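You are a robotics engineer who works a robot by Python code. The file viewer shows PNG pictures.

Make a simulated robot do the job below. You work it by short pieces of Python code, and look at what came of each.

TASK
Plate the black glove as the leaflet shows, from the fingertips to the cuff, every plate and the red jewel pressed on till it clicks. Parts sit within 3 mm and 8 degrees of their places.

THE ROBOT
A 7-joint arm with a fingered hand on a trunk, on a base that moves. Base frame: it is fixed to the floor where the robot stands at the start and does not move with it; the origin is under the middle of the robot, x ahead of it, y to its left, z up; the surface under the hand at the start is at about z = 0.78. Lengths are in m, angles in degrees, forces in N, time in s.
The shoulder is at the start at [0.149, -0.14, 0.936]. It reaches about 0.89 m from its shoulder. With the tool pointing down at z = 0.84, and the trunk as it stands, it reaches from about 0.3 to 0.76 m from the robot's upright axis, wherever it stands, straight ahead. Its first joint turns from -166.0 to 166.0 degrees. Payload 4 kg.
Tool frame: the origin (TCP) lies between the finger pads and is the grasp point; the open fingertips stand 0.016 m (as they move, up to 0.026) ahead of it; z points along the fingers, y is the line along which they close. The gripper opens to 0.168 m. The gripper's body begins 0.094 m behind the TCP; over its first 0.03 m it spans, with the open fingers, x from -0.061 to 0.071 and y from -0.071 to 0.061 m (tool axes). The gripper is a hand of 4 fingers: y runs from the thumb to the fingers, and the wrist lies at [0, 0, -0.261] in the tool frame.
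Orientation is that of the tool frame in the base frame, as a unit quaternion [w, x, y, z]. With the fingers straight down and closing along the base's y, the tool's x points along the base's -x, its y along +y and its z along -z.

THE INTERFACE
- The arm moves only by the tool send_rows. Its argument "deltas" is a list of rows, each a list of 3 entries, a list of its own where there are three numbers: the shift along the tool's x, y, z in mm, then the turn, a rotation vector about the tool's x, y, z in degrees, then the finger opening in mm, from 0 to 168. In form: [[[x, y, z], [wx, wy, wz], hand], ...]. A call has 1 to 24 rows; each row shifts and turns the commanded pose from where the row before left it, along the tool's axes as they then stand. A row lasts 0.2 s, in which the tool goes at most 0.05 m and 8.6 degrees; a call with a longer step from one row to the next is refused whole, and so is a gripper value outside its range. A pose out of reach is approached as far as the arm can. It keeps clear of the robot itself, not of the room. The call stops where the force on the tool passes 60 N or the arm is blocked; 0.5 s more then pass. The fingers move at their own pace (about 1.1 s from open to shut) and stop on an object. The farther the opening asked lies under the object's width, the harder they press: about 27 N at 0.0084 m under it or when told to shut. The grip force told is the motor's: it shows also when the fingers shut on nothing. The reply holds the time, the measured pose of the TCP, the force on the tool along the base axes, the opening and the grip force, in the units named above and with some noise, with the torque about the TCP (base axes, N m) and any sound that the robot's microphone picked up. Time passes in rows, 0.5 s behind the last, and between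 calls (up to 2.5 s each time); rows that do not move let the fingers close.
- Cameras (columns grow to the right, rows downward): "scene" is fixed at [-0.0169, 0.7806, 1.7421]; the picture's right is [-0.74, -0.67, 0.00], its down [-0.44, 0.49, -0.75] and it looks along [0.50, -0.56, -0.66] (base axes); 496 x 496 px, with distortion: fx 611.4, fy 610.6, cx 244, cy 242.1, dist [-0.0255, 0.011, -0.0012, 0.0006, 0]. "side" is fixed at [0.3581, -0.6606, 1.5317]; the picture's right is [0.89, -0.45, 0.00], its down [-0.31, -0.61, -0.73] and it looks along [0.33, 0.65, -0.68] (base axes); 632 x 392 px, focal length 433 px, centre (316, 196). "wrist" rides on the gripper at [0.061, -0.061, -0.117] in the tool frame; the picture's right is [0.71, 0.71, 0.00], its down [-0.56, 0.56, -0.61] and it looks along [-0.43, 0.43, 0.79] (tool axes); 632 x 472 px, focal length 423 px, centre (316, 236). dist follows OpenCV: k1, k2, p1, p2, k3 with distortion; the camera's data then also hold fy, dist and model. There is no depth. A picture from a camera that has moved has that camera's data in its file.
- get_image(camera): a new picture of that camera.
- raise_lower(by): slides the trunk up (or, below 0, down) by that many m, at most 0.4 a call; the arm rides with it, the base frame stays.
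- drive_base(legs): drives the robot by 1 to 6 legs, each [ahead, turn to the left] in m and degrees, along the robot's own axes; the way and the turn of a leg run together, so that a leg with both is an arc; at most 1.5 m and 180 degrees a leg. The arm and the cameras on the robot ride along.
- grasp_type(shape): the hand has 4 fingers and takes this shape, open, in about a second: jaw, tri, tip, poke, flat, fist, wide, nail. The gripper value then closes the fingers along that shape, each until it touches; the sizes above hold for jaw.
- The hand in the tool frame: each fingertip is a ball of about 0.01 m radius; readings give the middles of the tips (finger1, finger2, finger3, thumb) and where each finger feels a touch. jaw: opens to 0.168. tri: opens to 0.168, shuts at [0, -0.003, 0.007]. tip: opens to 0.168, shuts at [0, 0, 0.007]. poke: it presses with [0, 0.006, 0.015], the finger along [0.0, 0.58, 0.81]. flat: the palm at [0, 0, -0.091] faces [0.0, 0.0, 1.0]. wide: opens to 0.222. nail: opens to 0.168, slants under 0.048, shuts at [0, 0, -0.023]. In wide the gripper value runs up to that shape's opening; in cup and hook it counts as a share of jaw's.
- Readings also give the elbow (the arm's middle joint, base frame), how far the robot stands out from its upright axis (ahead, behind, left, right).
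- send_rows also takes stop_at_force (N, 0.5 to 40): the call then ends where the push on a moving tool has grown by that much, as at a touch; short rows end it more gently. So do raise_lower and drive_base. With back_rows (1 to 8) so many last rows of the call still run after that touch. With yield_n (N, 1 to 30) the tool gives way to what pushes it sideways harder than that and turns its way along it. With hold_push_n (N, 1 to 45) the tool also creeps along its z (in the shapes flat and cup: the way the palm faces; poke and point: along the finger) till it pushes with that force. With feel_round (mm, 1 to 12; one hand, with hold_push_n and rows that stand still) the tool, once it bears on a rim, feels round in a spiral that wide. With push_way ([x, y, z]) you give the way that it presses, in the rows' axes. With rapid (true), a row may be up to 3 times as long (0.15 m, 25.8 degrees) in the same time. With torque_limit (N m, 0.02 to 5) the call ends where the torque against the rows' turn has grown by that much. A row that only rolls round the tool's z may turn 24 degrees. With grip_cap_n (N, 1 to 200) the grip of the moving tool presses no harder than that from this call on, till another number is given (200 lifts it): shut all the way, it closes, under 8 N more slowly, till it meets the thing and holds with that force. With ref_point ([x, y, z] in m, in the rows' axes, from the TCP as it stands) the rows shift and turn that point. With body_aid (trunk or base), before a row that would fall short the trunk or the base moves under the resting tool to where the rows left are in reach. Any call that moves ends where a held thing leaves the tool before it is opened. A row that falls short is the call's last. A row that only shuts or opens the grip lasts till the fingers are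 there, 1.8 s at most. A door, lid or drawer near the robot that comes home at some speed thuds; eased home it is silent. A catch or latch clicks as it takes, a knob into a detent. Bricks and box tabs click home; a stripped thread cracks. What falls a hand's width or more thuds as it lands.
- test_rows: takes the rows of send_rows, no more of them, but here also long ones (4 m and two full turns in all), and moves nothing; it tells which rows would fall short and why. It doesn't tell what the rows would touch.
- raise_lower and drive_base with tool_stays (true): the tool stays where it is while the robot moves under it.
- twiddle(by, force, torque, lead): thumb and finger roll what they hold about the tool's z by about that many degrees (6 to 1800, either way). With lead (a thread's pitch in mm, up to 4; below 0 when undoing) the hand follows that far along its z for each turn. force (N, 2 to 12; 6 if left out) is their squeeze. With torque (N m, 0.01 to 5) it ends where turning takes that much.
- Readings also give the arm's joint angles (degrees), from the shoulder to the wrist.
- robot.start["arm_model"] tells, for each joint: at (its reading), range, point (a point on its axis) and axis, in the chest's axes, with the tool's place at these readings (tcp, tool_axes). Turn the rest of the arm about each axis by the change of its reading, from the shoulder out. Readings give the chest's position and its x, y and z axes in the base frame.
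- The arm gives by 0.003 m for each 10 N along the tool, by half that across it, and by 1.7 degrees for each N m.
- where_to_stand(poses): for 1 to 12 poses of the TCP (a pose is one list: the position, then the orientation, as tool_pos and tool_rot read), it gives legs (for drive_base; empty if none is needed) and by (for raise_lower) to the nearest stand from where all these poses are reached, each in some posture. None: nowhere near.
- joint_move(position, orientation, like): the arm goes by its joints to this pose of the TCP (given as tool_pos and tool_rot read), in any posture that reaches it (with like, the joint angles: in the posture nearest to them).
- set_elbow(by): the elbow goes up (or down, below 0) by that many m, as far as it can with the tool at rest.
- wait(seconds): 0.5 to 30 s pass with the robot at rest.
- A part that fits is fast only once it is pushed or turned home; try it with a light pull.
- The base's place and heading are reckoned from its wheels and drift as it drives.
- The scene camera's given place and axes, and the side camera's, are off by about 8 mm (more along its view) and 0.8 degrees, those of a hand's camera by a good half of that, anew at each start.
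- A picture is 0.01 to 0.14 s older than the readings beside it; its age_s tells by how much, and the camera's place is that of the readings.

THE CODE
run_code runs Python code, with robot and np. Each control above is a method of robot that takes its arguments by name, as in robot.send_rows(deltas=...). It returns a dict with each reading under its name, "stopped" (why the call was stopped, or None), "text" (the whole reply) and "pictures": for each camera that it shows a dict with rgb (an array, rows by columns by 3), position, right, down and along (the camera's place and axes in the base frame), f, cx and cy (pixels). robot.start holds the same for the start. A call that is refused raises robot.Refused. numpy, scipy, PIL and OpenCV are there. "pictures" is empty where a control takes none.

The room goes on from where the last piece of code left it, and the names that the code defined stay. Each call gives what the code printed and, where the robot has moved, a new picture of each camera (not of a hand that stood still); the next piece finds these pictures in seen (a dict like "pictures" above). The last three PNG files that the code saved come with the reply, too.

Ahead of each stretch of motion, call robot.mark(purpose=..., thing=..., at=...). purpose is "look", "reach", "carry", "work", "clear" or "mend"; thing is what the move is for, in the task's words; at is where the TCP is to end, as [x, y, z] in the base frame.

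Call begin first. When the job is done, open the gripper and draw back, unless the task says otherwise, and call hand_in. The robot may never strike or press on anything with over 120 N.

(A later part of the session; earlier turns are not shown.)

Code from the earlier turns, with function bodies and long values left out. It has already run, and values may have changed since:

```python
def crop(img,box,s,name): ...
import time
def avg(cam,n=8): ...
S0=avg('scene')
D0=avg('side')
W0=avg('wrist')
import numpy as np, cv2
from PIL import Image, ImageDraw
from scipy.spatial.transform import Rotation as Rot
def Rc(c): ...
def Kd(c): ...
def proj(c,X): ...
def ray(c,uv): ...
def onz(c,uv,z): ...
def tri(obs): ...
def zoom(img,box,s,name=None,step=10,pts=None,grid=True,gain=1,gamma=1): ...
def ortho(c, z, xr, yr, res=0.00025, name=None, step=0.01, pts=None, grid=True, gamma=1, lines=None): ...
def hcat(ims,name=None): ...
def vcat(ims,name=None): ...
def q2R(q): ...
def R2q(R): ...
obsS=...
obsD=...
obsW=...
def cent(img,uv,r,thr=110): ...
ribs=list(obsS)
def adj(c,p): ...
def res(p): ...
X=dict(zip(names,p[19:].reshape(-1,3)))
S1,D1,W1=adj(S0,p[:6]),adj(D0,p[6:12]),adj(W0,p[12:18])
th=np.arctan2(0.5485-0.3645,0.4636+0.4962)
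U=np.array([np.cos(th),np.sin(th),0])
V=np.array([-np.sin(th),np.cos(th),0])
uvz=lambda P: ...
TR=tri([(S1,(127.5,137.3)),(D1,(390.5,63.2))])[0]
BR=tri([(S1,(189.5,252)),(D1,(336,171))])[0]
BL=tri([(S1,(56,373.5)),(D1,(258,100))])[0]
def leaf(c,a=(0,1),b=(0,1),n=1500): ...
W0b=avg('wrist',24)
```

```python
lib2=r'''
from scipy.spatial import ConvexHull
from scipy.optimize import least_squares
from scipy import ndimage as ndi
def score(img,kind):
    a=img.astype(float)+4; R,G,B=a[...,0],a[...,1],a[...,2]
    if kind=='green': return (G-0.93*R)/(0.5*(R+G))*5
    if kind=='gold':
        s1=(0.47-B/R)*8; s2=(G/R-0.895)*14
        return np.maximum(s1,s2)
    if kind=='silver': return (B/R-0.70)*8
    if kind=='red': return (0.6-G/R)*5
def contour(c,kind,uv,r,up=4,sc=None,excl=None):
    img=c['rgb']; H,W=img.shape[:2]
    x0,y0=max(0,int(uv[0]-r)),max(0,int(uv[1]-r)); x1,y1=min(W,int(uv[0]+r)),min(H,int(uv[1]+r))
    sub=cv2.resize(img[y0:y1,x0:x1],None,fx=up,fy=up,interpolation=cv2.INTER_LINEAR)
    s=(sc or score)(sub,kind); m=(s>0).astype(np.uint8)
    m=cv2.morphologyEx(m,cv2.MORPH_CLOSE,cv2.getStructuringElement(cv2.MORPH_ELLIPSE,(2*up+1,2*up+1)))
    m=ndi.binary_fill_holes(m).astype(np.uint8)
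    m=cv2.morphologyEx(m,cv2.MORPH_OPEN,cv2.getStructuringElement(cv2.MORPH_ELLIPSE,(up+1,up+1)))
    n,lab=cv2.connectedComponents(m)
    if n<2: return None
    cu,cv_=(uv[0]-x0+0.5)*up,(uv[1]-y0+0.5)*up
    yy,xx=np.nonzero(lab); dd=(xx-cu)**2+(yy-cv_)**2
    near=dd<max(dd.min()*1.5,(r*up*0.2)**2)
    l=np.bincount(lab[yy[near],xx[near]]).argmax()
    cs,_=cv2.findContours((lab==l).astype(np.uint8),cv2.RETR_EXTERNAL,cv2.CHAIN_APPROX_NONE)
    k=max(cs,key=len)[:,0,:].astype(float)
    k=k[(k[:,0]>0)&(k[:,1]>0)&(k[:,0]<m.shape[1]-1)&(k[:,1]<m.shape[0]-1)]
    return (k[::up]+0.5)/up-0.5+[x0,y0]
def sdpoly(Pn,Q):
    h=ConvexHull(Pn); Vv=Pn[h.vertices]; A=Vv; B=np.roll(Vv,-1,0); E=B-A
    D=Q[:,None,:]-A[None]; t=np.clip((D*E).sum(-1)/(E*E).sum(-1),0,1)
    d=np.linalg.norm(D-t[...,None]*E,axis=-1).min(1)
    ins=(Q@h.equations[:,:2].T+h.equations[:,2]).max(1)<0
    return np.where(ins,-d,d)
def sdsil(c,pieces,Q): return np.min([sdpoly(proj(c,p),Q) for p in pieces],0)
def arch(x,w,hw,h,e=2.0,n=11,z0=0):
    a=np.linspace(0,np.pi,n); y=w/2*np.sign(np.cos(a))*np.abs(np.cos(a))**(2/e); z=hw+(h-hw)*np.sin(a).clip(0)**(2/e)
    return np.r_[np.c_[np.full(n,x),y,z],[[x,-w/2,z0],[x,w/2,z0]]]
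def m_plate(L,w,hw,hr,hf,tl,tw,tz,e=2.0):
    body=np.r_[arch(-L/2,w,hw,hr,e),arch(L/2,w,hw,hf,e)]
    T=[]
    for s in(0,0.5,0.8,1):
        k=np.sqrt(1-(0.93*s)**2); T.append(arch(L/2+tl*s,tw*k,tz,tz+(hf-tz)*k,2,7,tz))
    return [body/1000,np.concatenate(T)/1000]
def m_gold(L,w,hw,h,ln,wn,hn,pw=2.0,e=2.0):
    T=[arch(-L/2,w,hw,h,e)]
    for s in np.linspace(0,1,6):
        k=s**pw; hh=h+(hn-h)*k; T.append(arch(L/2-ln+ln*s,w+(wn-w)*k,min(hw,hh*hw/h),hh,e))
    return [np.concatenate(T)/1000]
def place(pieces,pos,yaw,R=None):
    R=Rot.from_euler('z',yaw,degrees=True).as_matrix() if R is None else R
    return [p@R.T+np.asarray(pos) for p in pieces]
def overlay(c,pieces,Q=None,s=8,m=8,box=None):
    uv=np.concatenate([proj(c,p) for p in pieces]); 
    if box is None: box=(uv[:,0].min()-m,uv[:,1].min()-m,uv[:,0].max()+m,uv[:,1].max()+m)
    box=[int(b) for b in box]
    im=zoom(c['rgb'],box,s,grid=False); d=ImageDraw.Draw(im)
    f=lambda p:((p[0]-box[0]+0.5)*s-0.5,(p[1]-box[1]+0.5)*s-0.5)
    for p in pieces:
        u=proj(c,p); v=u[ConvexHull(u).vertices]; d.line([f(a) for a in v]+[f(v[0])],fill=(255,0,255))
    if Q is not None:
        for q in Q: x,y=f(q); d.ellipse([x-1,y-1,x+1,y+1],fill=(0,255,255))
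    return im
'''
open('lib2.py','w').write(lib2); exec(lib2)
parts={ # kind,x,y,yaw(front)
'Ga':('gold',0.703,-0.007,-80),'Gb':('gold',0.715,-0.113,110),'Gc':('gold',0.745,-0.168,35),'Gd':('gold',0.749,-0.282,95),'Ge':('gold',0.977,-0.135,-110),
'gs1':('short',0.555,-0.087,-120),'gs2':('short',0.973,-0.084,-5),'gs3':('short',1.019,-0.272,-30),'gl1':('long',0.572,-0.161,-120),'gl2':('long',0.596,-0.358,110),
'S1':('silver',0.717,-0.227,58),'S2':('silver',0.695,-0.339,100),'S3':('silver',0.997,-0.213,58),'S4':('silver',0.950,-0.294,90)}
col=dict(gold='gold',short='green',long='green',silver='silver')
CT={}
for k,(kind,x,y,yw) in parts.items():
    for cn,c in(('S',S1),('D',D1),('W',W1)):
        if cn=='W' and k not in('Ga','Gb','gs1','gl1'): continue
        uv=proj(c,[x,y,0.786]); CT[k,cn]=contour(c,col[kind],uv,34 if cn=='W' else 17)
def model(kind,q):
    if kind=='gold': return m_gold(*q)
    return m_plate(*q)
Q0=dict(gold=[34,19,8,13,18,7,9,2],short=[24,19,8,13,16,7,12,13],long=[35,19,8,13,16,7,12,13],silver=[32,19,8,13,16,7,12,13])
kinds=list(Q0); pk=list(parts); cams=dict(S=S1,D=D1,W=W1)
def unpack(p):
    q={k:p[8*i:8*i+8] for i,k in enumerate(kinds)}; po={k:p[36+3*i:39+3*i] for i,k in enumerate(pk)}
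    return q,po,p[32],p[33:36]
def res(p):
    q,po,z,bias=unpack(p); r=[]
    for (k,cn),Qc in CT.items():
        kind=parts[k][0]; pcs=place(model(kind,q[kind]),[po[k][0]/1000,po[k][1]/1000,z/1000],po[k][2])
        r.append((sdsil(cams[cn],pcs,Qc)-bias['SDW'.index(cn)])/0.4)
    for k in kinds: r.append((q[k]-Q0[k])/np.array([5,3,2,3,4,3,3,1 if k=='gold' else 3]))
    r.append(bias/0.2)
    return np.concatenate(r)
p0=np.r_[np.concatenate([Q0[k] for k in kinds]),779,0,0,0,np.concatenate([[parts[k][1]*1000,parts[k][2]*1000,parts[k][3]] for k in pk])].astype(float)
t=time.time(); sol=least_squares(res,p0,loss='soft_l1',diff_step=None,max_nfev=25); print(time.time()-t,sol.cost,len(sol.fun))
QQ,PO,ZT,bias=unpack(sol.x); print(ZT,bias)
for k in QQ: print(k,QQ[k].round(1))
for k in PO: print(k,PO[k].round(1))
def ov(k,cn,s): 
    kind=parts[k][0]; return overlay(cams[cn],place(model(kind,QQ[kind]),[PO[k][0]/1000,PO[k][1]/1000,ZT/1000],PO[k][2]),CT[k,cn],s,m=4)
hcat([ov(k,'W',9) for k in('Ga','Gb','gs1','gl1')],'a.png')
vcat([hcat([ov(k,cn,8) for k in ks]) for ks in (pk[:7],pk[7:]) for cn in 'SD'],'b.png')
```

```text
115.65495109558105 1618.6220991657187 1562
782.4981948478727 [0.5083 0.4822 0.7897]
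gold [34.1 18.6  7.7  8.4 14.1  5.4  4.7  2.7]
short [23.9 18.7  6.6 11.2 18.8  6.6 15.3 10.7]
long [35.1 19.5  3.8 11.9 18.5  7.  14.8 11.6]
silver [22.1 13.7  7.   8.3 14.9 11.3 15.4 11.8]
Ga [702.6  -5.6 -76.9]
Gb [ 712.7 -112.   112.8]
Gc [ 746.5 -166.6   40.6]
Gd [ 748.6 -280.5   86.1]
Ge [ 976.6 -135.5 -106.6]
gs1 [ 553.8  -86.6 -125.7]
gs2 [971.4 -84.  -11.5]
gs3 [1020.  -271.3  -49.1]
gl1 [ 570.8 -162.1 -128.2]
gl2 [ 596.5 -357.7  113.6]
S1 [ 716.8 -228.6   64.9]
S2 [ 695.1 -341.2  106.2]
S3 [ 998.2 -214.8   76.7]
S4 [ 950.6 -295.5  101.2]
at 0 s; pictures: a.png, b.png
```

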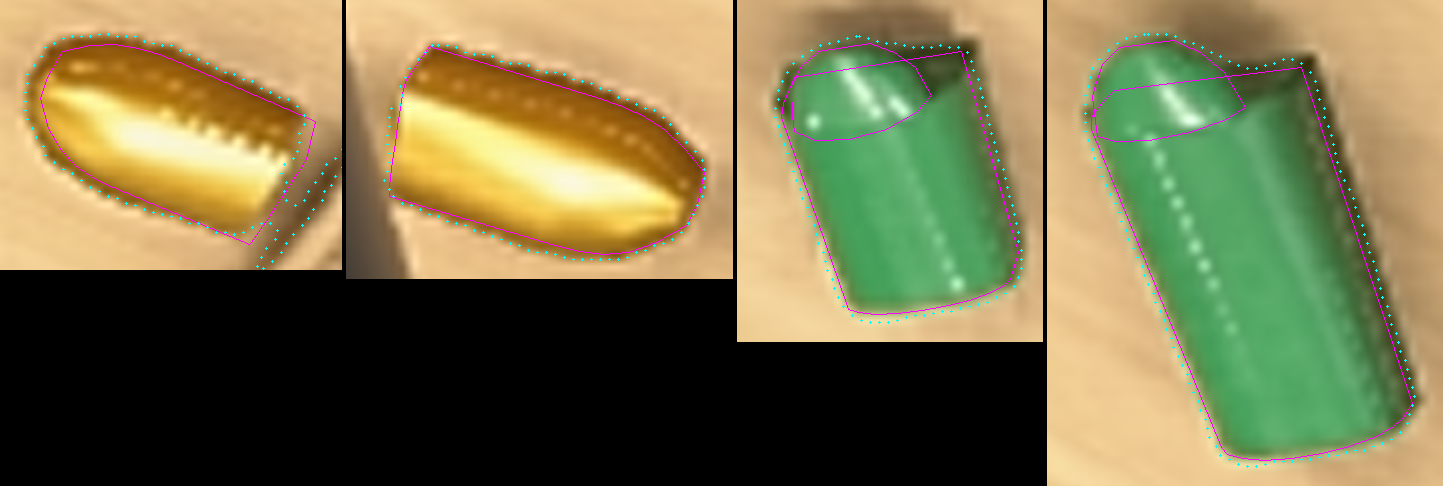

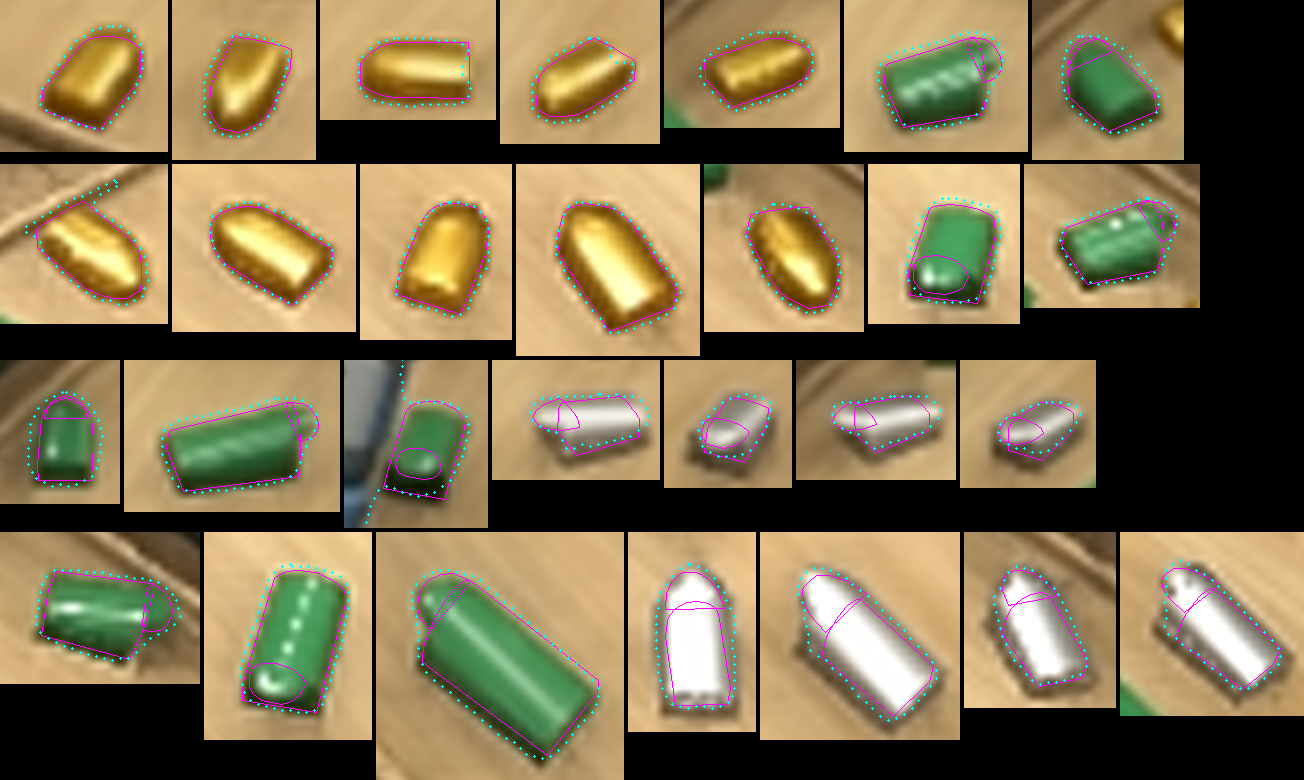

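```python
AM=robot.start['arm_model']
lib3=r'''
def Rdown(psi):
    a=np.radians(psi); return np.array([[np.cos(a),np.sin(a),0],[np.sin(a),-np.cos(a),0],[0,0,-1.]])
def fk(q,frames=False):
    T=np.eye(4); pts=[]
    for i in range(7):
        a=np.array(AM['axis'][i]);a=a/np.linalg.norm(a); p=np.array(AM['point'][i])
        pts.append(T[:3,:3]@p+T[:3,3])
        R=Rot.from_rotvec(a*np.radians(q[i]-AM['at'][i])).as_matrix(); M=np.eye(4); M[:3,:3]=R; M[:3,3]=p-R@p; T=T@M
    pos=T[:3,:3]@np.array(AM['tcp'])+T[:3,3]; R=T[:3,:3]@np.array(AM['tool_axes']).T
    return (pos,R,np.array(pts)) if frames else (pos,R)
def ik(pos,R,base,cz,q0=None):
    Rb=Rot.from_euler('z',base[2],degrees=True).as_matrix(); p=Rb.T@(np.asarray(pos)-[base[0],base[1],cz]); Rr=Rb.T@R
    lo,hi=np.array(AM['range']).T; q0=np.array(AM['at'] if q0 is None else q0,float).clip(lo+1,hi-1)
    def r(q):
        a,b=fk(q); return np.r_[(a-p)*1000,Rot.from_matrix(b@Rr.T).as_rotvec()*300,(q-q0)*0.003]
    s=least_squares(r,q0,bounds=(lo,hi),max_nfev=80); return s.x,np.linalg.norm(s.fun[:6])
'''
open('lib3.py','w').write(lib3); exec(lib3)
print(fk(AM['at']))
def pose(x,y,z,psi): return [x,y,z]+R2q(Rdown(psi))
far=[pose(0.9766,-0.1355,0.795,73),pose(0.971,-0.084,0.795,170),pose(1.02,-0.271,0.795,131),pose(0.998,-0.214,0.795,240)]
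gl=[pose(0.57,0.36,0.83,103),pose(0.519,0.177,0.83,103),pose(0.68,0.116,0.83,103),pose(0.554,-0.087,0.795,54),pose(0.596,-0.358,0.795,113)]
print(robot.where_to_stand(poses=far)['text']); print(robot.where_to_stand(poses=far+gl)['text']); print(robot.where_to_stand(poses=far[:1])['text'])
for bu,bv in[(0.175,-0.27),(0.175,-0.33)]:
  b=bu*U+bv*V
  for cz in(1.015,1.06):
    print(bu,bv,cz,b)
    for P_ in far+gl:
        q,e=ik(P_[:3],q2R(P_[3:]),(b[0],b[1],10.85),cz); print('   ',P_[:2],q.round(0),round(e,1))
```

```text
(array([ 0.4322, -0.0971,  0.0395]), array([[-1.    ,  0.    ,  0.    ],
       [ 0.    ,  1.    ,  0.0001],
       [ 0.    ,  0.0001, -1.    ]]))
legs: None
by: None
legs: None
by: None
legs: None
by: None
0.175 -0.27 1.015 [ 0.2227 -0.2322  0.    ]
    [0.9766, -0.1355] [ 17. -17.  65.  39.  -0.  76.  28.] 0.0
    [0.971, -0.084] [ 14. -18.  67.  35.  -0.  77. -65.] 0.0
    [1.02, -0.271] [ 15.  -0.  78.  15.   0.  85. -45.] 16.7
    [0.998, -0.214] [  15.   -6.   75.   21.   -0.   84. -148.] 0.0
    [0.57, 0.36] [-21. -41.  53.  55.  -0.  72.  60.] 0.0
    [0.519, 0.177] [ 16. -86.  30.  94.  -0.  56.  67.] 0.0
    [0.68, 0.116] [ 14. -59.  30.  95.  -0.  55.  43.] 0.0
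    [0.554, -0.087] [  63. -109.   16.  125.   -0.   39.   93.] 0.0
    [0.596, -0.358] [ 74. -65.   3. 143.  -0.  33. -21.] 0.0
0.175 -0.27 1.06 [ 0.2227 -0.2322  0.    ]
    [0.9766, -0.1355] [ 17. -17.  69.  40.  -0.  70.  28.] 0.0
    [0.971, -0.084] [ 14. -19.  72.  36.  -0.  72. -64.] 0.0
    [1.02, -0.271] [ 15.  -0.  83.  15.  -0.  80. -45.] 15.7
    [0.998, -0.214] [  17.   -9.   78.   23.   -0.   78. -147.] 0.0
    [0.57, 0.36] [-20. -42.  57.  57.  -0.  66.  61.] 0.0
    [0.519, 0.177] [ 18. -88.  36.  94.  -0.  49.  67.] 0.0
    [0.68, 0.116] [ 16. -62.  36.  95.  -0.  49.  44.] 0.0
    [0.554, -0.087] [  67. -112.   25.  123.   -0.   31.   93.] 0.0
    [0.596, -0.358] [ 76. -68.  14. 143.  -0.  23. -20.] 0.0
0.175 -0.33 1.015 [ 0.234  -0.2911  0.    ]
    [0.9766, -0.1355] [ 12. -18.  65.  40.  -0.  75.  33.] 0.0
    [0.971, -0.084] [  7. -17.  69.  33.  -0.  79. -60.] 0.0
    [1.02, -0.271] [ 10.  -0.  78.  15.  -0.  86. -40.] 7.0
    [0.998, -0.214] [  18.  -16.   70.   30.   -0.   80. -141.] 0.0
    [0.57, 0.36] [-40. -21.  64.  35.  -0.  81.  58.] 0.0
    [0.519, 0.177] [  5. -77.  35.  86.  -0.  59.  69.] 0.0
    [0.68, 0.116] [  9. -58.  36.  85.  -0.  59.  47.] 0.0
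    [0.554, -0.087] [  56. -110.   21.  118.   -0.   41.  101.] 0.0
    [0.596, -0.358] [ 73. -80.   3. 144.  -0.  33.  -6.] 0.0
0.175 -0.33 1.06 [ 0.234  -0.2911  0.    ]
    [0.9766, -0.1355] [ 13. -18.  69.  41.  -0.  70.  33.] 0.0
    [0.971, -0.084] [  8. -18.  73.  34.  -0.  73. -60.] 0.0
    [1.02, -0.271] [ 10.  -0.  83.  15.  -0.  82. -40.] 5.9
    [0.998, -0.214] [  18.  -17.   74.   32.   -0.   74. -141.] 0.0
    [0.57, 0.36] [-38. -23.  67.  38.  -0.  75.  59.] 0.0
    [0.519, 0.177] [  7. -79.  41.  86.  -0.  53.  69.] 0.0
    [0.68, 0.116] [  9. -59.  41.  86.  -0.  53.  48.] 0.0
    [0.554, -0.087] [  60. -113.   29.  116.   -0.   35.  100.] 0.0
    [0.596, -0.358] [ 75. -81.  14. 144.  -0.  23.  -6.] 0.0
at 0 s; pictures: scene, wrist, side
```

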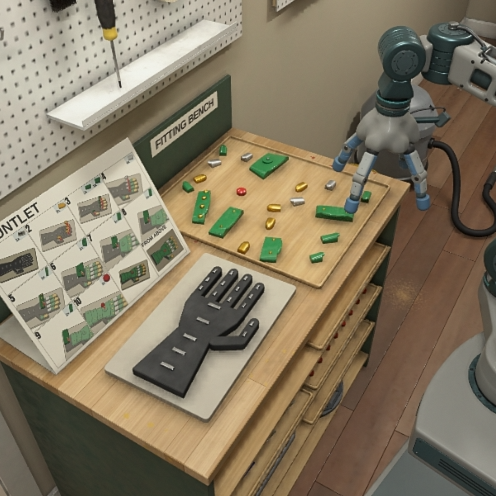

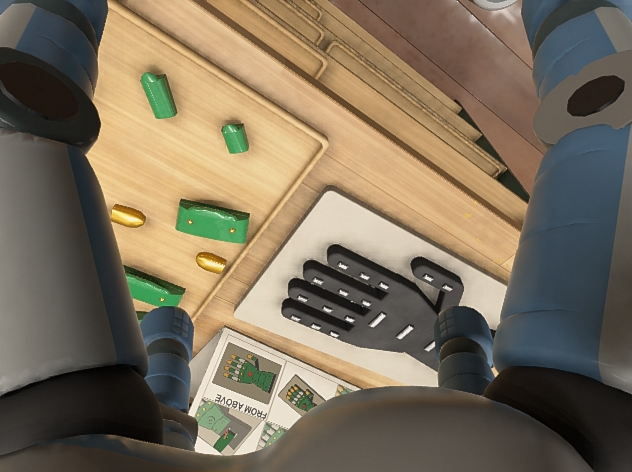

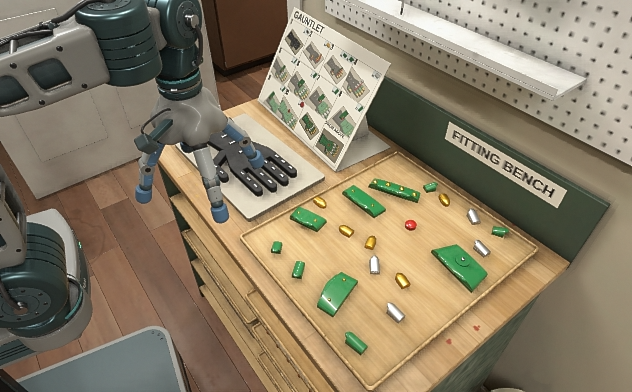

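```python
def Rtilt(psi,t,az):
    # hand yaw psi, fingers lean by t degrees toward azimuth az
    a=np.radians(az); ax=np.array([np.sin(a),-np.cos(a),0])
    return Rot.from_rotvec(ax*np.radians(t)).as_matrix()@Rdown(psi)
print(Rtilt(0,10,0)[:,2])
for u in(0.8,0.85,0.88,0.9,0.92,0.934):
    P_=u*U-0.317*V; r=robot.where_to_stand(poses=[pose(P_[0],P_[1],0.795,73)]); print(u,r['legs'],r['by'])
for t_ in(5,10,15,20,30):
    r=robot.where_to_stand(poses=[[0.9766,-0.1355,0.795]+R2q(Rtilt(73,t_,10))]); print('tilt',t_,r['legs'],r['by'])
print(robot.test_rows(deltas=[[[-545,-38,260],[0,0,0],100]])['text'])
```

```text
[ 0.1736  0.     -0.9848]
0.8 [[0.0, -45.0], [0.2121, 0.0], [0.0, 75.0]] 0.0
0.85 [[0.0, -45.0], [0.2121, 0.0], [0.0, 75.0]] 0.0
0.88 [[0.0, -59.0], [0.4373, 0.0], [0.0, 149.0]] 0.0
0.9 None None
0.92 None None
0.934 None None
tilt 5 None None
tilt 10 None None
tilt 15 [[0.0, -45.0], [0.2121, 0.0], [0.0, 75.0]] 0.0
tilt 20 [[0.0, -45.0], [0.2121, 0.0], [0.0, 75.0]] 0.0
tilt 30 [[0.0, -45.0], [0.2121, 0.0], [0.0, 75.0]] 0.0
would fall short: row 1 (row 1: the arm can't take that pose from this posture; short by 0.253 m and 0.0 degrees; no clear posture reaches the last pose from here; it does with the base 0.3 m ahead and 0.0 to the left; with body_aid the robot looks for a place from which the rows are in reach)
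fingertips at the last pose, as now bent (base frame): [[0.884, -0.135, 0.788], [0.977, -0.042, 0.788], [1.07, -0.135, 0.788], [0.977, -0.228, 0.788]]
at 0 s; pictures: scene, wrist, side
```

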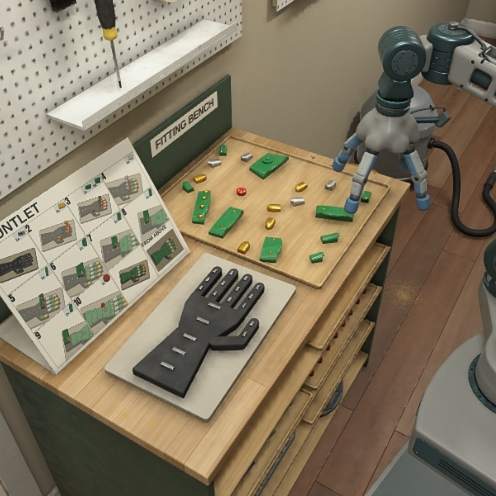

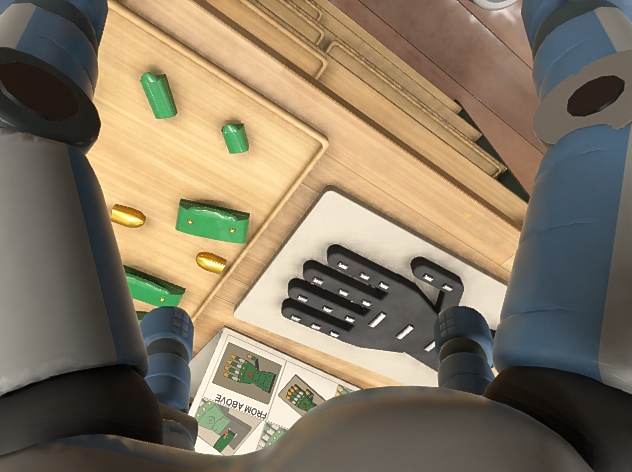

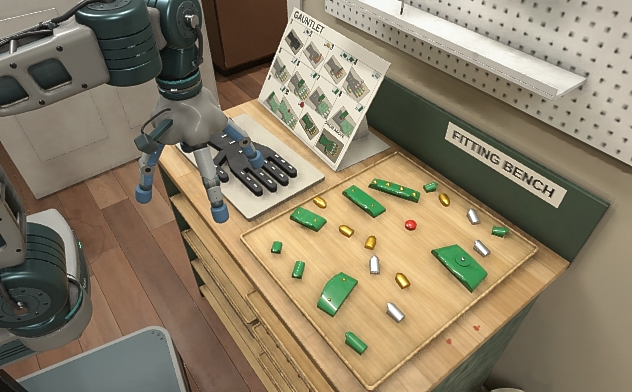

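```python
robot.mark(purpose='reach',thing='gold fingertip plate',at=[0.4315,-0.0978,1.0548])
r=robot.grasp_type(shape='tip'); print(r['text'])
Dn=dict(D1); Dn['rgb']=robot.get_image(camera='side')['pictures']['side']['rgb']
im=zoom(Dn['rgb'],(0,150,180,392),5,grid=False); d=ImageDraw.Draw(im)
for z,rad,colr in[(0.80,0.07,'red'),(0.85,0.07,'yellow'),(0.90,0.07,'cyan'),(0.95,0.07,'magenta')]:
    a=np.linspace(0,2*np.pi,60); uv=proj(D1,np.c_[0.149+rad*np.cos(a),-0.14+rad*np.sin(a),np.full(60,z)])
    d.line([((u+0.5)*5,(v-150+0.5)*5) for u,v in uv],fill=colr)
im.save('a.png')
```

```text
time_s: 0.9
tool_pos: [0.4315, -0.0979, 1.0548]
tool_rot: [0.0, 0.0, 1.0, 0.0]
contact_force: [-0.1, 0.2, 0.4]
ft_torque: [-0.01, 0.01, -0.02]
grip_width: 0.1678
gripper_force: 0.2
shape: tip
fingertips: [[0.12, 0.0, -0.0078], [-0.0001, 0.0937, 0.0065], [-0.1193, 0.0001, -0.0094], [-0.0004, -0.0935, 0.0072]]
joint angles: [57.7, -56.4, -4.6, 94.6, -41.4, 90.0, -49.9]
elbow: [0.1607, -0.14, 1.2804]
trunk travel left (down, up): [-0.499, 0.091]
robot x, y, heading: [-0.0014, 0.0022, 0.0]
stands out: [0.566, 0.255, 0.267, 0.267]
chest position: [-0.0011, 0.0001, 1.0154]
chest axes: [[1.0, 0.0, 0.0], [0.0, 1.0, 0.0], [0.0, 0.0, 1.0]]
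at 1 s; pictures: scene, wrist, side, a.png
```

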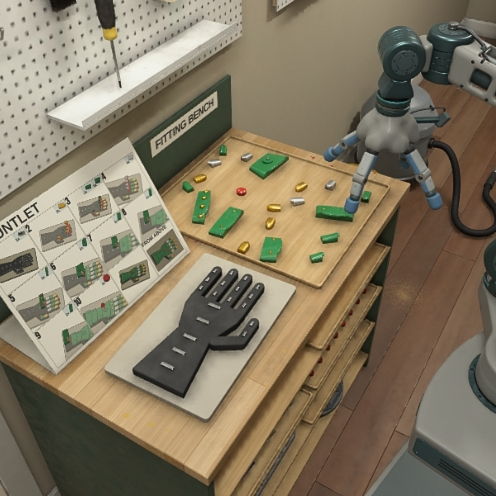

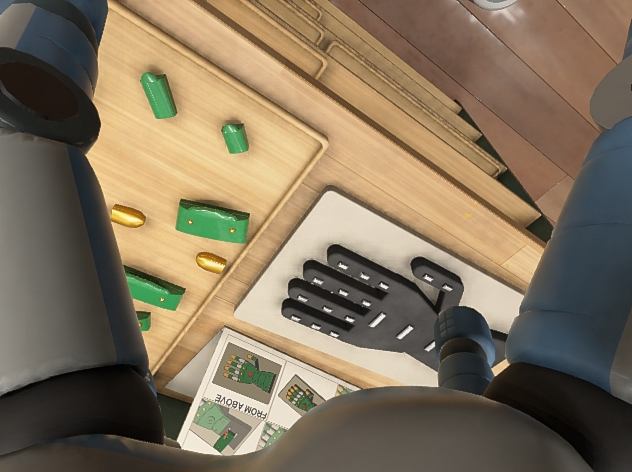

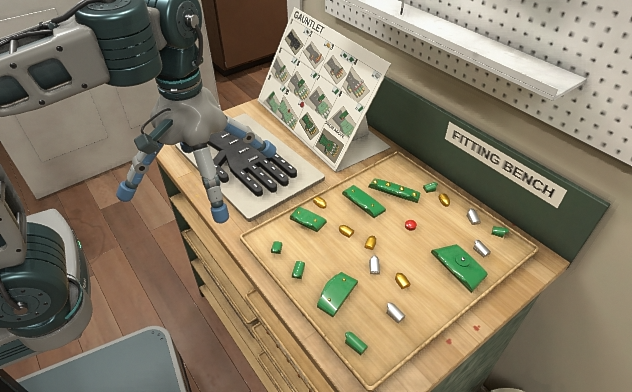

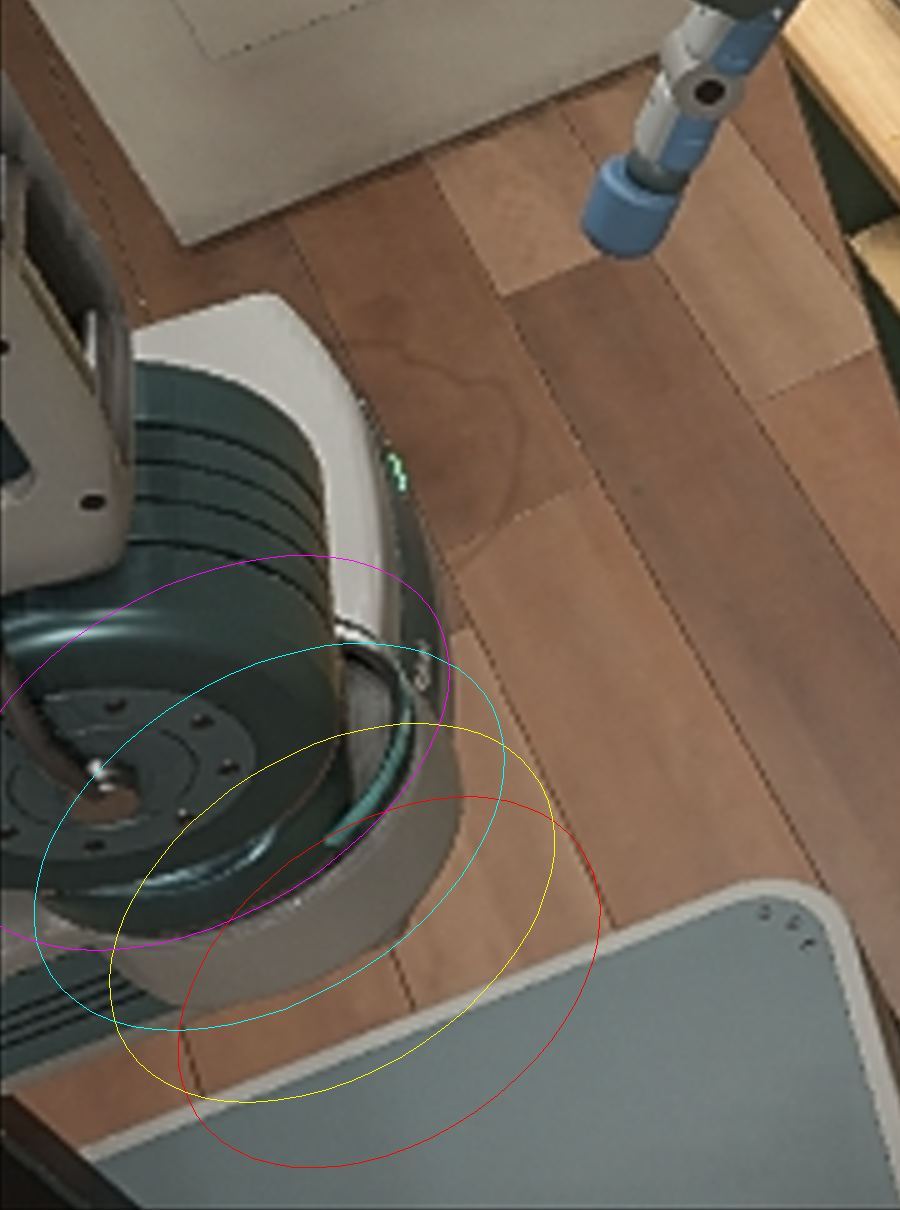

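```python
print('hose',uvz(onz(S1,(470,236),0.02)),uvz(onz(S1,(452,215),0.02)),uvz(onz(S1,(495,228),0.02)))
# shelf / tray fronts seen by two cameras
for nm,a,b in[('top tray corner',(321,348.5),(246.5,295)),('tray2',(316,387.5),(253,327)),('tray L',(311.5,393),(248,323))]:
    P_,e=tri([(S1,a),(D1,b)]); print(nm,uvz(P_),e)
def sweep(legs,x=-0.0014,y=0.0022,h=0):
    out=[]
    a=np.linspace(0,2*np.pi,73)[:-1]; o=np.c_[np.sign(np.cos(a))*0.21+0.045*np.cos(a),np.sign(np.sin(a))*0.222+0.045*np.sin(a)]
    for L,T in legs:
        for i in range(100):
            h+=np.radians(T)/200; x+=L/100*np.cos(h); y+=L/100*np.sin(h); h+=np.radians(T)/200
            R=np.array([[np.cos(h),-np.sin(h)],[np.sin(h),np.cos(h)]]); out.append(o@R.T+[x,y])
    out=np.concatenate(out); return (x,y,np.degrees(h)),(out@U[:2]).max(),(out@V[:2]).min()
legs=[[0,-79.15],[0.145,0],[0.275,90]]
e,mu,mv=sweep(legs); print(e,uvz(np.r_[e[:2],0]),mu,mv)
```

```text
hose [ 0.3319 -1.4132  0.02  ] [ 0.4406 -1.516   0.02  ] [ 0.2523 -1.5208  0.02  ]
top tray corner [ 0.4652 -0.1202  0.5716] [array([-0.27, -0.16]), array([-0.23,  0.2 ])]
tray2 [ 0.4659 -0.1205  0.4101] [array([0.03, 0.02]), array([ 0.02, -0.02])]
tray L [ 0.4651 -0.0999  0.4087] [array([1.24, 0.73]), array([ 1.01, -0.87])]
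(np.float64(0.23079243515106743), np.float64(-0.279195093075642), np.float64(10.849999999999518)) [ 0.1741 -0.3177  0.    ] 0.4342457331226086 -0.6367367122833907
at 1 s; pictures: none, as the robot has not moved
```

```python
robot.mark(purpose='reach',thing='gold fingertip plate',at=[0.675,-0.296,1.055])
r=robot.drive_base(legs=legs); print(r['text']); last=r
```

```text
time_s: 9.3
tool_pos: [0.6727, -0.3106, 1.0535]
tool_rot: [-0.001, -0.079, 0.997, 0.0]
contact_force: [-0.3, 0.1, -0.1]
ft_torque: [-0.04, 0.04, -0.02]
grip_width: 0.1678
gripper_force: 0.1
shape: tip
fingertips: [[0.1242, -0.0003, -0.0136], [-0.0001, 0.0937, 0.0065], [-0.1243, 0.0009, -0.0128], [-0.0004, -0.0935, 0.0072]]
joint angles: [57.9, -56.8, -4.4, 94.5, -41.5, 90.0, -49.7]
elbow: [0.417, -0.3968, 1.28]
trunk travel left (down, up): [-0.499, 0.091]
robot x, y, heading: [0.2314, -0.2843, 9.3]
stands out: [0.57, 0.263, 0.267, 0.267]
chest position: [0.2305, -0.284, 1.0152]
chest axes: [[0.9875, 0.1573, -0.0005], [-0.1573, 0.9875, -0.0001], [0.0004, 0.0002, 1.0]]
cut short: leg 3
at 9 s; pictures: scene, wrist, side
```

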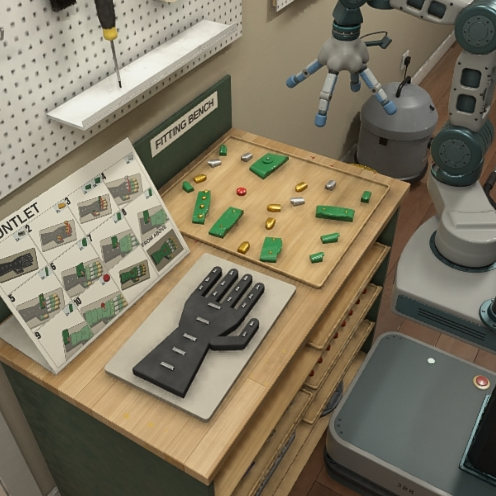

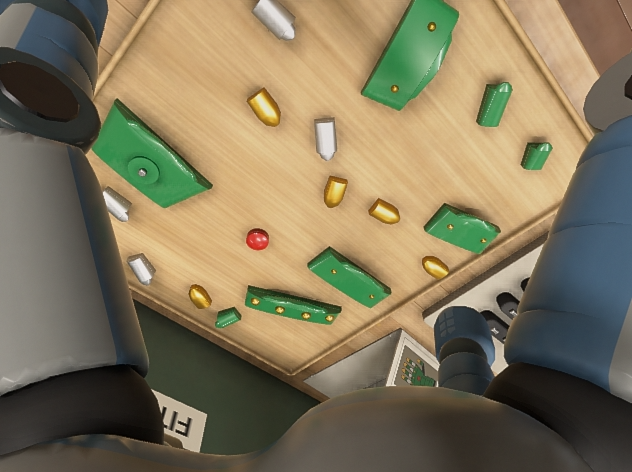

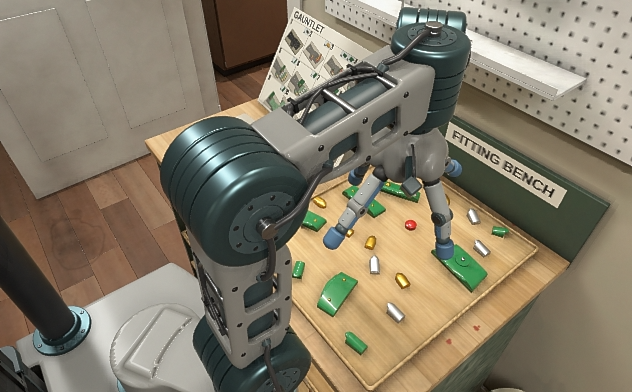

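```python
print(r['stopped'],[k for k in r if k not in robot.start])
def mount(c,r):
    R=q2R(r['tool_rot']); return R.T@(c['position']-np.array(r['tool_pos'])),R.T@Rc(c)
print(mount(W0,robot.start))
rr=robot.get_image(camera='wrist'); print(rr['text']); 
Wb=avg('wrist',8); print(mount(Wb,r))
Wb_r=r
zoom(Wb['rgb'],(90,0,570,380),3.4,'a.png',step=20)
Sb=avg('scene',4); zoom(Sb['rgb'],(280,180,496,496),4,'b.png',step=20)
```

```text
None ['cut short']
(array([ 0.0598, -0.061 , -0.1173]), array([[ 0.7064, -0.5598, -0.4332],
       [ 0.7078,  0.5574,  0.4339],
       [-0.0014, -0.6132,  0.79  ]]))
taken
(array([ 0.0603, -0.0612, -0.1178]), array([[ 0.7073, -0.5572, -0.435 ],
       [ 0.7069,  0.5591,  0.4333],
       [ 0.0017, -0.6139,  0.7893]]))
at 9 s; pictures: a.png, b.png
```

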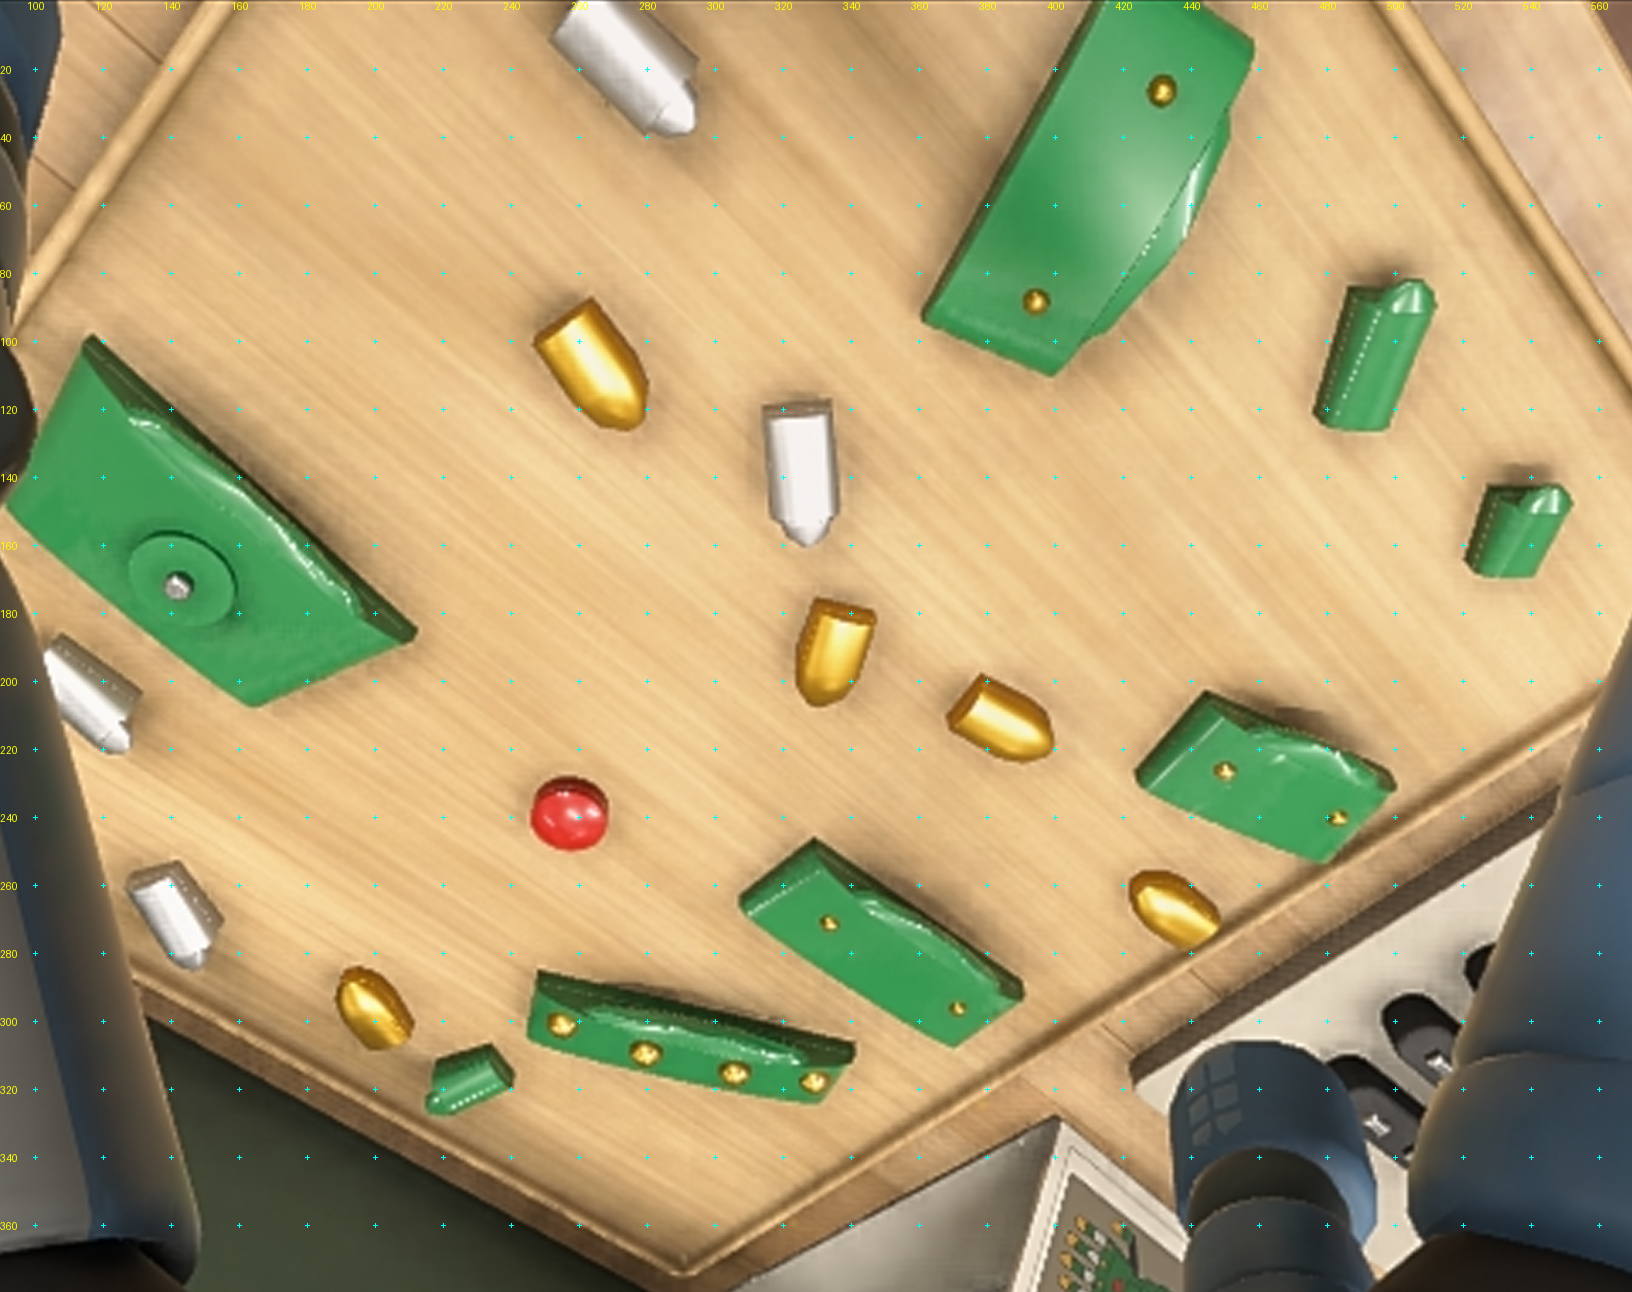

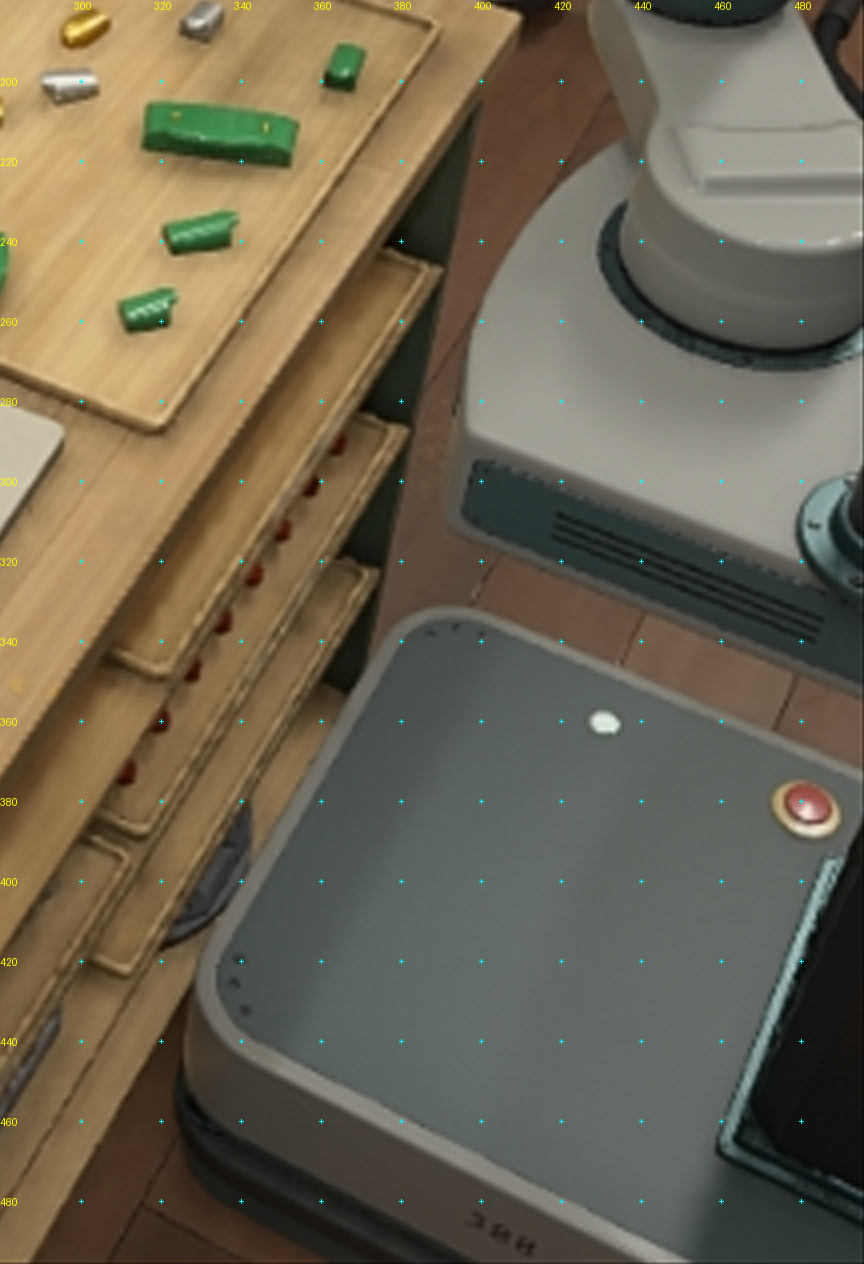

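```python
lib4=r'''
MP=np.array([0.0601,-0.0611,-0.1175]); _r=np.array([0.70711,0.70711,0]); _a=np.array([-0.4341,0.4341,0.7894]); _a/=np.linalg.norm(_a)
MR=np.array([_r,np.cross(_a,_r),_a]).T
def setR(c,pos,R):
    q=dict(c); q['position']=np.array(pos); q['right'],q['down'],q['along']=R.T; return q
def toolof(c):
    R=Rc(c)@MR.T; return np.array(c['position'])-R@MP,R
def wcam(c,m,tp=None):
    p,R=toolof(c) if tp is None else tp
    return setR(c,p+R@(MP+m[:3]),R@Rot.from_rotvec(m[3:6]).as_matrix()@MR)
def adj(c,p): return setR(c,np.array(c['position'])+p[:3],Rot.from_rotvec(p[3:6]).as_matrix()@Rc(c))
def drift(c,d):
    R=Rot.from_euler('z',d[2]).as_matrix(); o=np.array([0.7,-0.1,0]); return setR(c,R@(c['position']-o)+o+[d[0],d[1],0],R@Rc(c))
def rivet(c,uv,r):
    img=c['rgb'].astype(float); H,W=img.shape[:2]
    for it in range(3):
        x0,y0=int(round(uv[0]-r-1)),int(round(uv[1]-r-1)); n=int(2*r+4)
        if x0<0 or y0<0 or x0+n>W or y0+n>H: return None
        s=img[y0:y0+n,x0:x0+n]; yy,xx=np.mgrid[:n,:n]
        w=np.clip((s[...,0]/(s[...,1]+1)-0.6)/0.35,0,1)*(np.hypot(xx+x0-uv[0],yy+y0-uv[1])<r)
        if w.sum()<2: return None
        uv=(x0+(w*xx).sum()/w.sum(),y0+(w*yy).sum()/w.sum())
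    return uv
def BA(views,X0,ribz=True,verbose=True,extra=None):
    # views: list of dict(c, type S/D/W0/W, obs{name:(u,v,sigma)})
    nm=[k for k in X0 if any(k in v['obs'] for v in views)]; nv=len(views); o=10+6*nv
    def cams(p):
        out=[]
        for i,v in enumerate(views):
            c=v['c']
            if v['type'][0]=='W': c=wcam(c,p[:6],v.get('tp'))
            c=adj(c,p[10+6*i:16+6*i])
            if v['type']!='W': c=drift(c,p[6:9])
            out.append(c)
        return out
    idx=[[nm.index(k) for k in v['obs']] for v in views]; O=[np.array(list(v['obs'].values()),float) for v in views]
    ri=[nm.index(k) for k in RIBS if k in nm]
    def res(p):
        Xp=p[o:].reshape(-1,3); r=[p[:3]/0.0035,p[3:6]/np.radians(0.35),p[6:9]/[0.01,0.01,0.02]]
        for i,(v,c) in enumerate(zip(views,cams(p))):
            r.append(((proj(c,Xp[idx[i]])-O[i][:,:2])/O[i][:,2:]).ravel())
            a,b=(0.0004,0.12) if v['type'][0]=='W' else (0.006,0.6)
            r.append(p[10+6*i:13+6*i]/a); r.append(p[13+6*i:16+6*i]/np.radians(b))
        r.append((Xp[ri,2]-p[9])/0.00015)
        for a,b in(('a1','a2'),('c1','c2'),('b1','b2'),('k1','k4'),('k2','k3')):
            if a in nm and b in nm: r.append([(Xp[nm.index(a),2]-Xp[nm.index(b),2])/0.0003])
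        if extra: r.append(extra(p,dict(zip(nm,Xp))))
        return np.concatenate(r)
    p0=np.r_[np.zeros(9),0.814,np.zeros(6*nv),np.concatenate([X0[k] for k in nm])]
    s=least_squares(res,p0,x_scale=0.001,loss='soft_l1',f_scale=2,max_nfev=30); p=s.x
    Xn=dict(zip(nm,p[o:].reshape(-1,3))); cs=cams(p)
    if verbose:
        sd=np.sqrt(np.diag(np.linalg.pinv(s.jac.T@s.jac)))
        print('cost',round(s.cost,1),'dof',len(s.fun)-len(p),'mount mm',p[:3]*1000,'deg',np.degrees(p[3:6]),'sd',sd[:3]*1000,np.degrees(sd[3:6]),'drift',p[6:8]*1000,np.degrees(p[8]),'ribz',p[9],sd[9])
        for i,(v,c) in enumerate(zip(views,cs)):
            e=np.linalg.norm(proj(c,np.array([Xn[k] for k in v['obs']]))-O[i][:,:2],axis=1)
            print(i,v['type'],len(e),'rms %.2f'%np.sqrt((e**2).mean()),list(v['obs'])[e.argmax()],e.max().round(2),(p[10+6*i:13+6*i]*1000).round(1),np.degrees(p[13+6*i:16+6*i]).round(2))
    return p[:6],Xn,cs
'''
open('lib4.py','w').write(lib4); exec(lib4); RIBS=list(ribs)
sg=lambda k:0.25 if k in RIBS else (2.0 if k[0]=='t' else 0.5)
vS=dict(c=S0,type='S',obs={k:(*v,sg(k)) for k,v in obsS.items()}); vD=dict(c=D0,type='D',obs={k:(*v,sg(k)) for k,v in obsD.items()}); vW0=dict(c=W0,type='W0',obs={k:(*v,sg(k)) for k,v in obsW.items()})
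vS['obs']['b2']=(346,211.3,0.6); vD['obs']['b2']=(329,299,0.6)
ob=dict(a1=(483.3,240),a2=(450,226.3),c1=(371.5,296),c2=(333.5,271),b1=(394.3,88),b2=(431.3,26),k1=(329,317.7),k2=(305.7,315.3),k3=(279.7,309.5),k4=(254.7,301))
o2={}
for k,v in ob.items(): o2[k]=(*rivet(Wb,v,6),0.35); 
for k in('a1','a2','c1'): vW0['obs'][k]=(*rivet(W0,obsW[k],5),0.35)
o2['pin']=(142,172,0.7); o2['J']=(257,239,0.8); o2['P1']=(494.3,330.3,0.7); o2['R1']=(512.7,312,1.5)
vWb=dict(c=Wb,type='W',obs=o2)
X['b2']=tri([(S1,(346,211.3)),(D1,(329,299))])[0]
views=[vS,vD,vW0,vWb]
MNT,XW,cs=BA(views,X); S2,D2,W02,Wb2=cs
for k in XW: print(k,(XW[k]*1000).round(1),((XW[k]-X[k])*1000).round(1))
```

```text
cost 23.4 dof 110 mount mm [ 1.2032 -1.0941 -1.7823] deg [-0.217  -0.0311 -0.2763] sd [3.023  3.0027 3.2579] [0.1965 0.2024 0.2658] drift [ 2.7946 -6.2252] -1.1282686307769647 ribz 0.8156312141335045 0.0044325837957395475
0 S 35 rms 0.20 k3 0.43 [2.7 3.6 0.5] [ 0.41 -0.37 -0.19]
1 D 27 rms 0.30 k1 0.8 [ 1.3 -0.2 -6.3] [-0.87  0.36 -0.07]
2 W0 20 rms 0.16 t1 0.28 [-0. -0.  0.] [ 0.01 -0.06  0.02]
3 W 14 rms 0.71 R1 2.35 [-0.  0. -0.] [0.01 0.06 0.01]
P1 [686.4 109.5 815.6] [ 6.1 -6.2  1.4]
P2 [680.1 139.4 815.6] [ 6.7 -6.   1.4]
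P3 [674.  166.9 815.6] [ 7.3 -5.9  1.4]
R1 [654.3  91.5 815.6] [ 5.9 -5.6  1.4]
R2 [646.9 127.  815.6] [ 6.5 -5.4  1.4]
R3 [639.9 160.4 815.7] [ 7.2 -5.2  1.4]
M1 [619.7  84.3 815.7] [ 5.8 -4.9  1.4]
M2 [612.3 119.8 815.7] [ 6.5 -4.7  1.4]
M3 [605.3 153.2 815.7] [ 7.1 -4.6  1.4]
I1 [582.7  88.1 815.7] [ 5.9 -4.2  1.4]
I2 [576.7 118.2 815.7] [ 6.5 -4.1  1.4]
I3 [571.2 146.2 815.6] [ 7.  -4.   1.4]
T1 [526.9 173.9 815.6] [ 7.6 -3.1  1.4]
T2 [520.6 203.4 815.6] [ 8.1 -2.9  1.4]
K [616.2 187.3 815.7] [ 7.7 -4.8  1.4]
B [607.  231.4 815.6] [ 8.6 -4.5  1.4]
C1 [596.6 279.  815.6] [ 9.5 -4.2  1.4]
C2 [588.6 317.2 815.6] [10.2 -4.   1.4]
C3 [580.8 355.8 815.6] [10.9 -3.8  1.4]
a1 [640.6 -27.7 799.7] [ 3.2 -4.9  2.2]
a2 [663.3 -68.7 799.6] [ 2.6 -6.1  2. ]
c1 [790.3 -25.4 800. ] [ 2.9 -8.2  2. ]
c2 [804.9 -88.8 800. ] [ 1.7 -8.4  2. ]
b1 [ 638.9 -238.4  800.5] [-1.  -5.4  2.4]
k1 [855.1 -20.6 800.2] [ 1.8 -7.6  3.3]
k2 [876.3 -48.4 805.1] [ 3.  -9.1  3.4]
k3 [896.7 -77.  805.1] [ 2.  -9.5  3.5]
k4 [ 914.7 -105.   800.1] [  0.9 -10.6   3.3]
J [ 854.2 -173.6  788.8] [-0.6 -8.9  2.7]
pin [ 879.  -313.7  808.2] [-3.8 -8.8  3.2]
spot [ 813.5 -436.3  777.6] [-5.8 -7.5  3.8]
t1 [499.3 -22.6 785.5] [ 4.1 -2.5  1.1]
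t2 [ 571.  -439.9  787.6] [-4.8 -3.1  3.2]
t3 [1053.6 -357.7  789.9] [ -5.8 -12.1   5.2]
b2 [ 590.1 -264.7  800.5] [-1.7 -4.3  2.9]
at 9 s; pictures: none, as the robot has not moved
```

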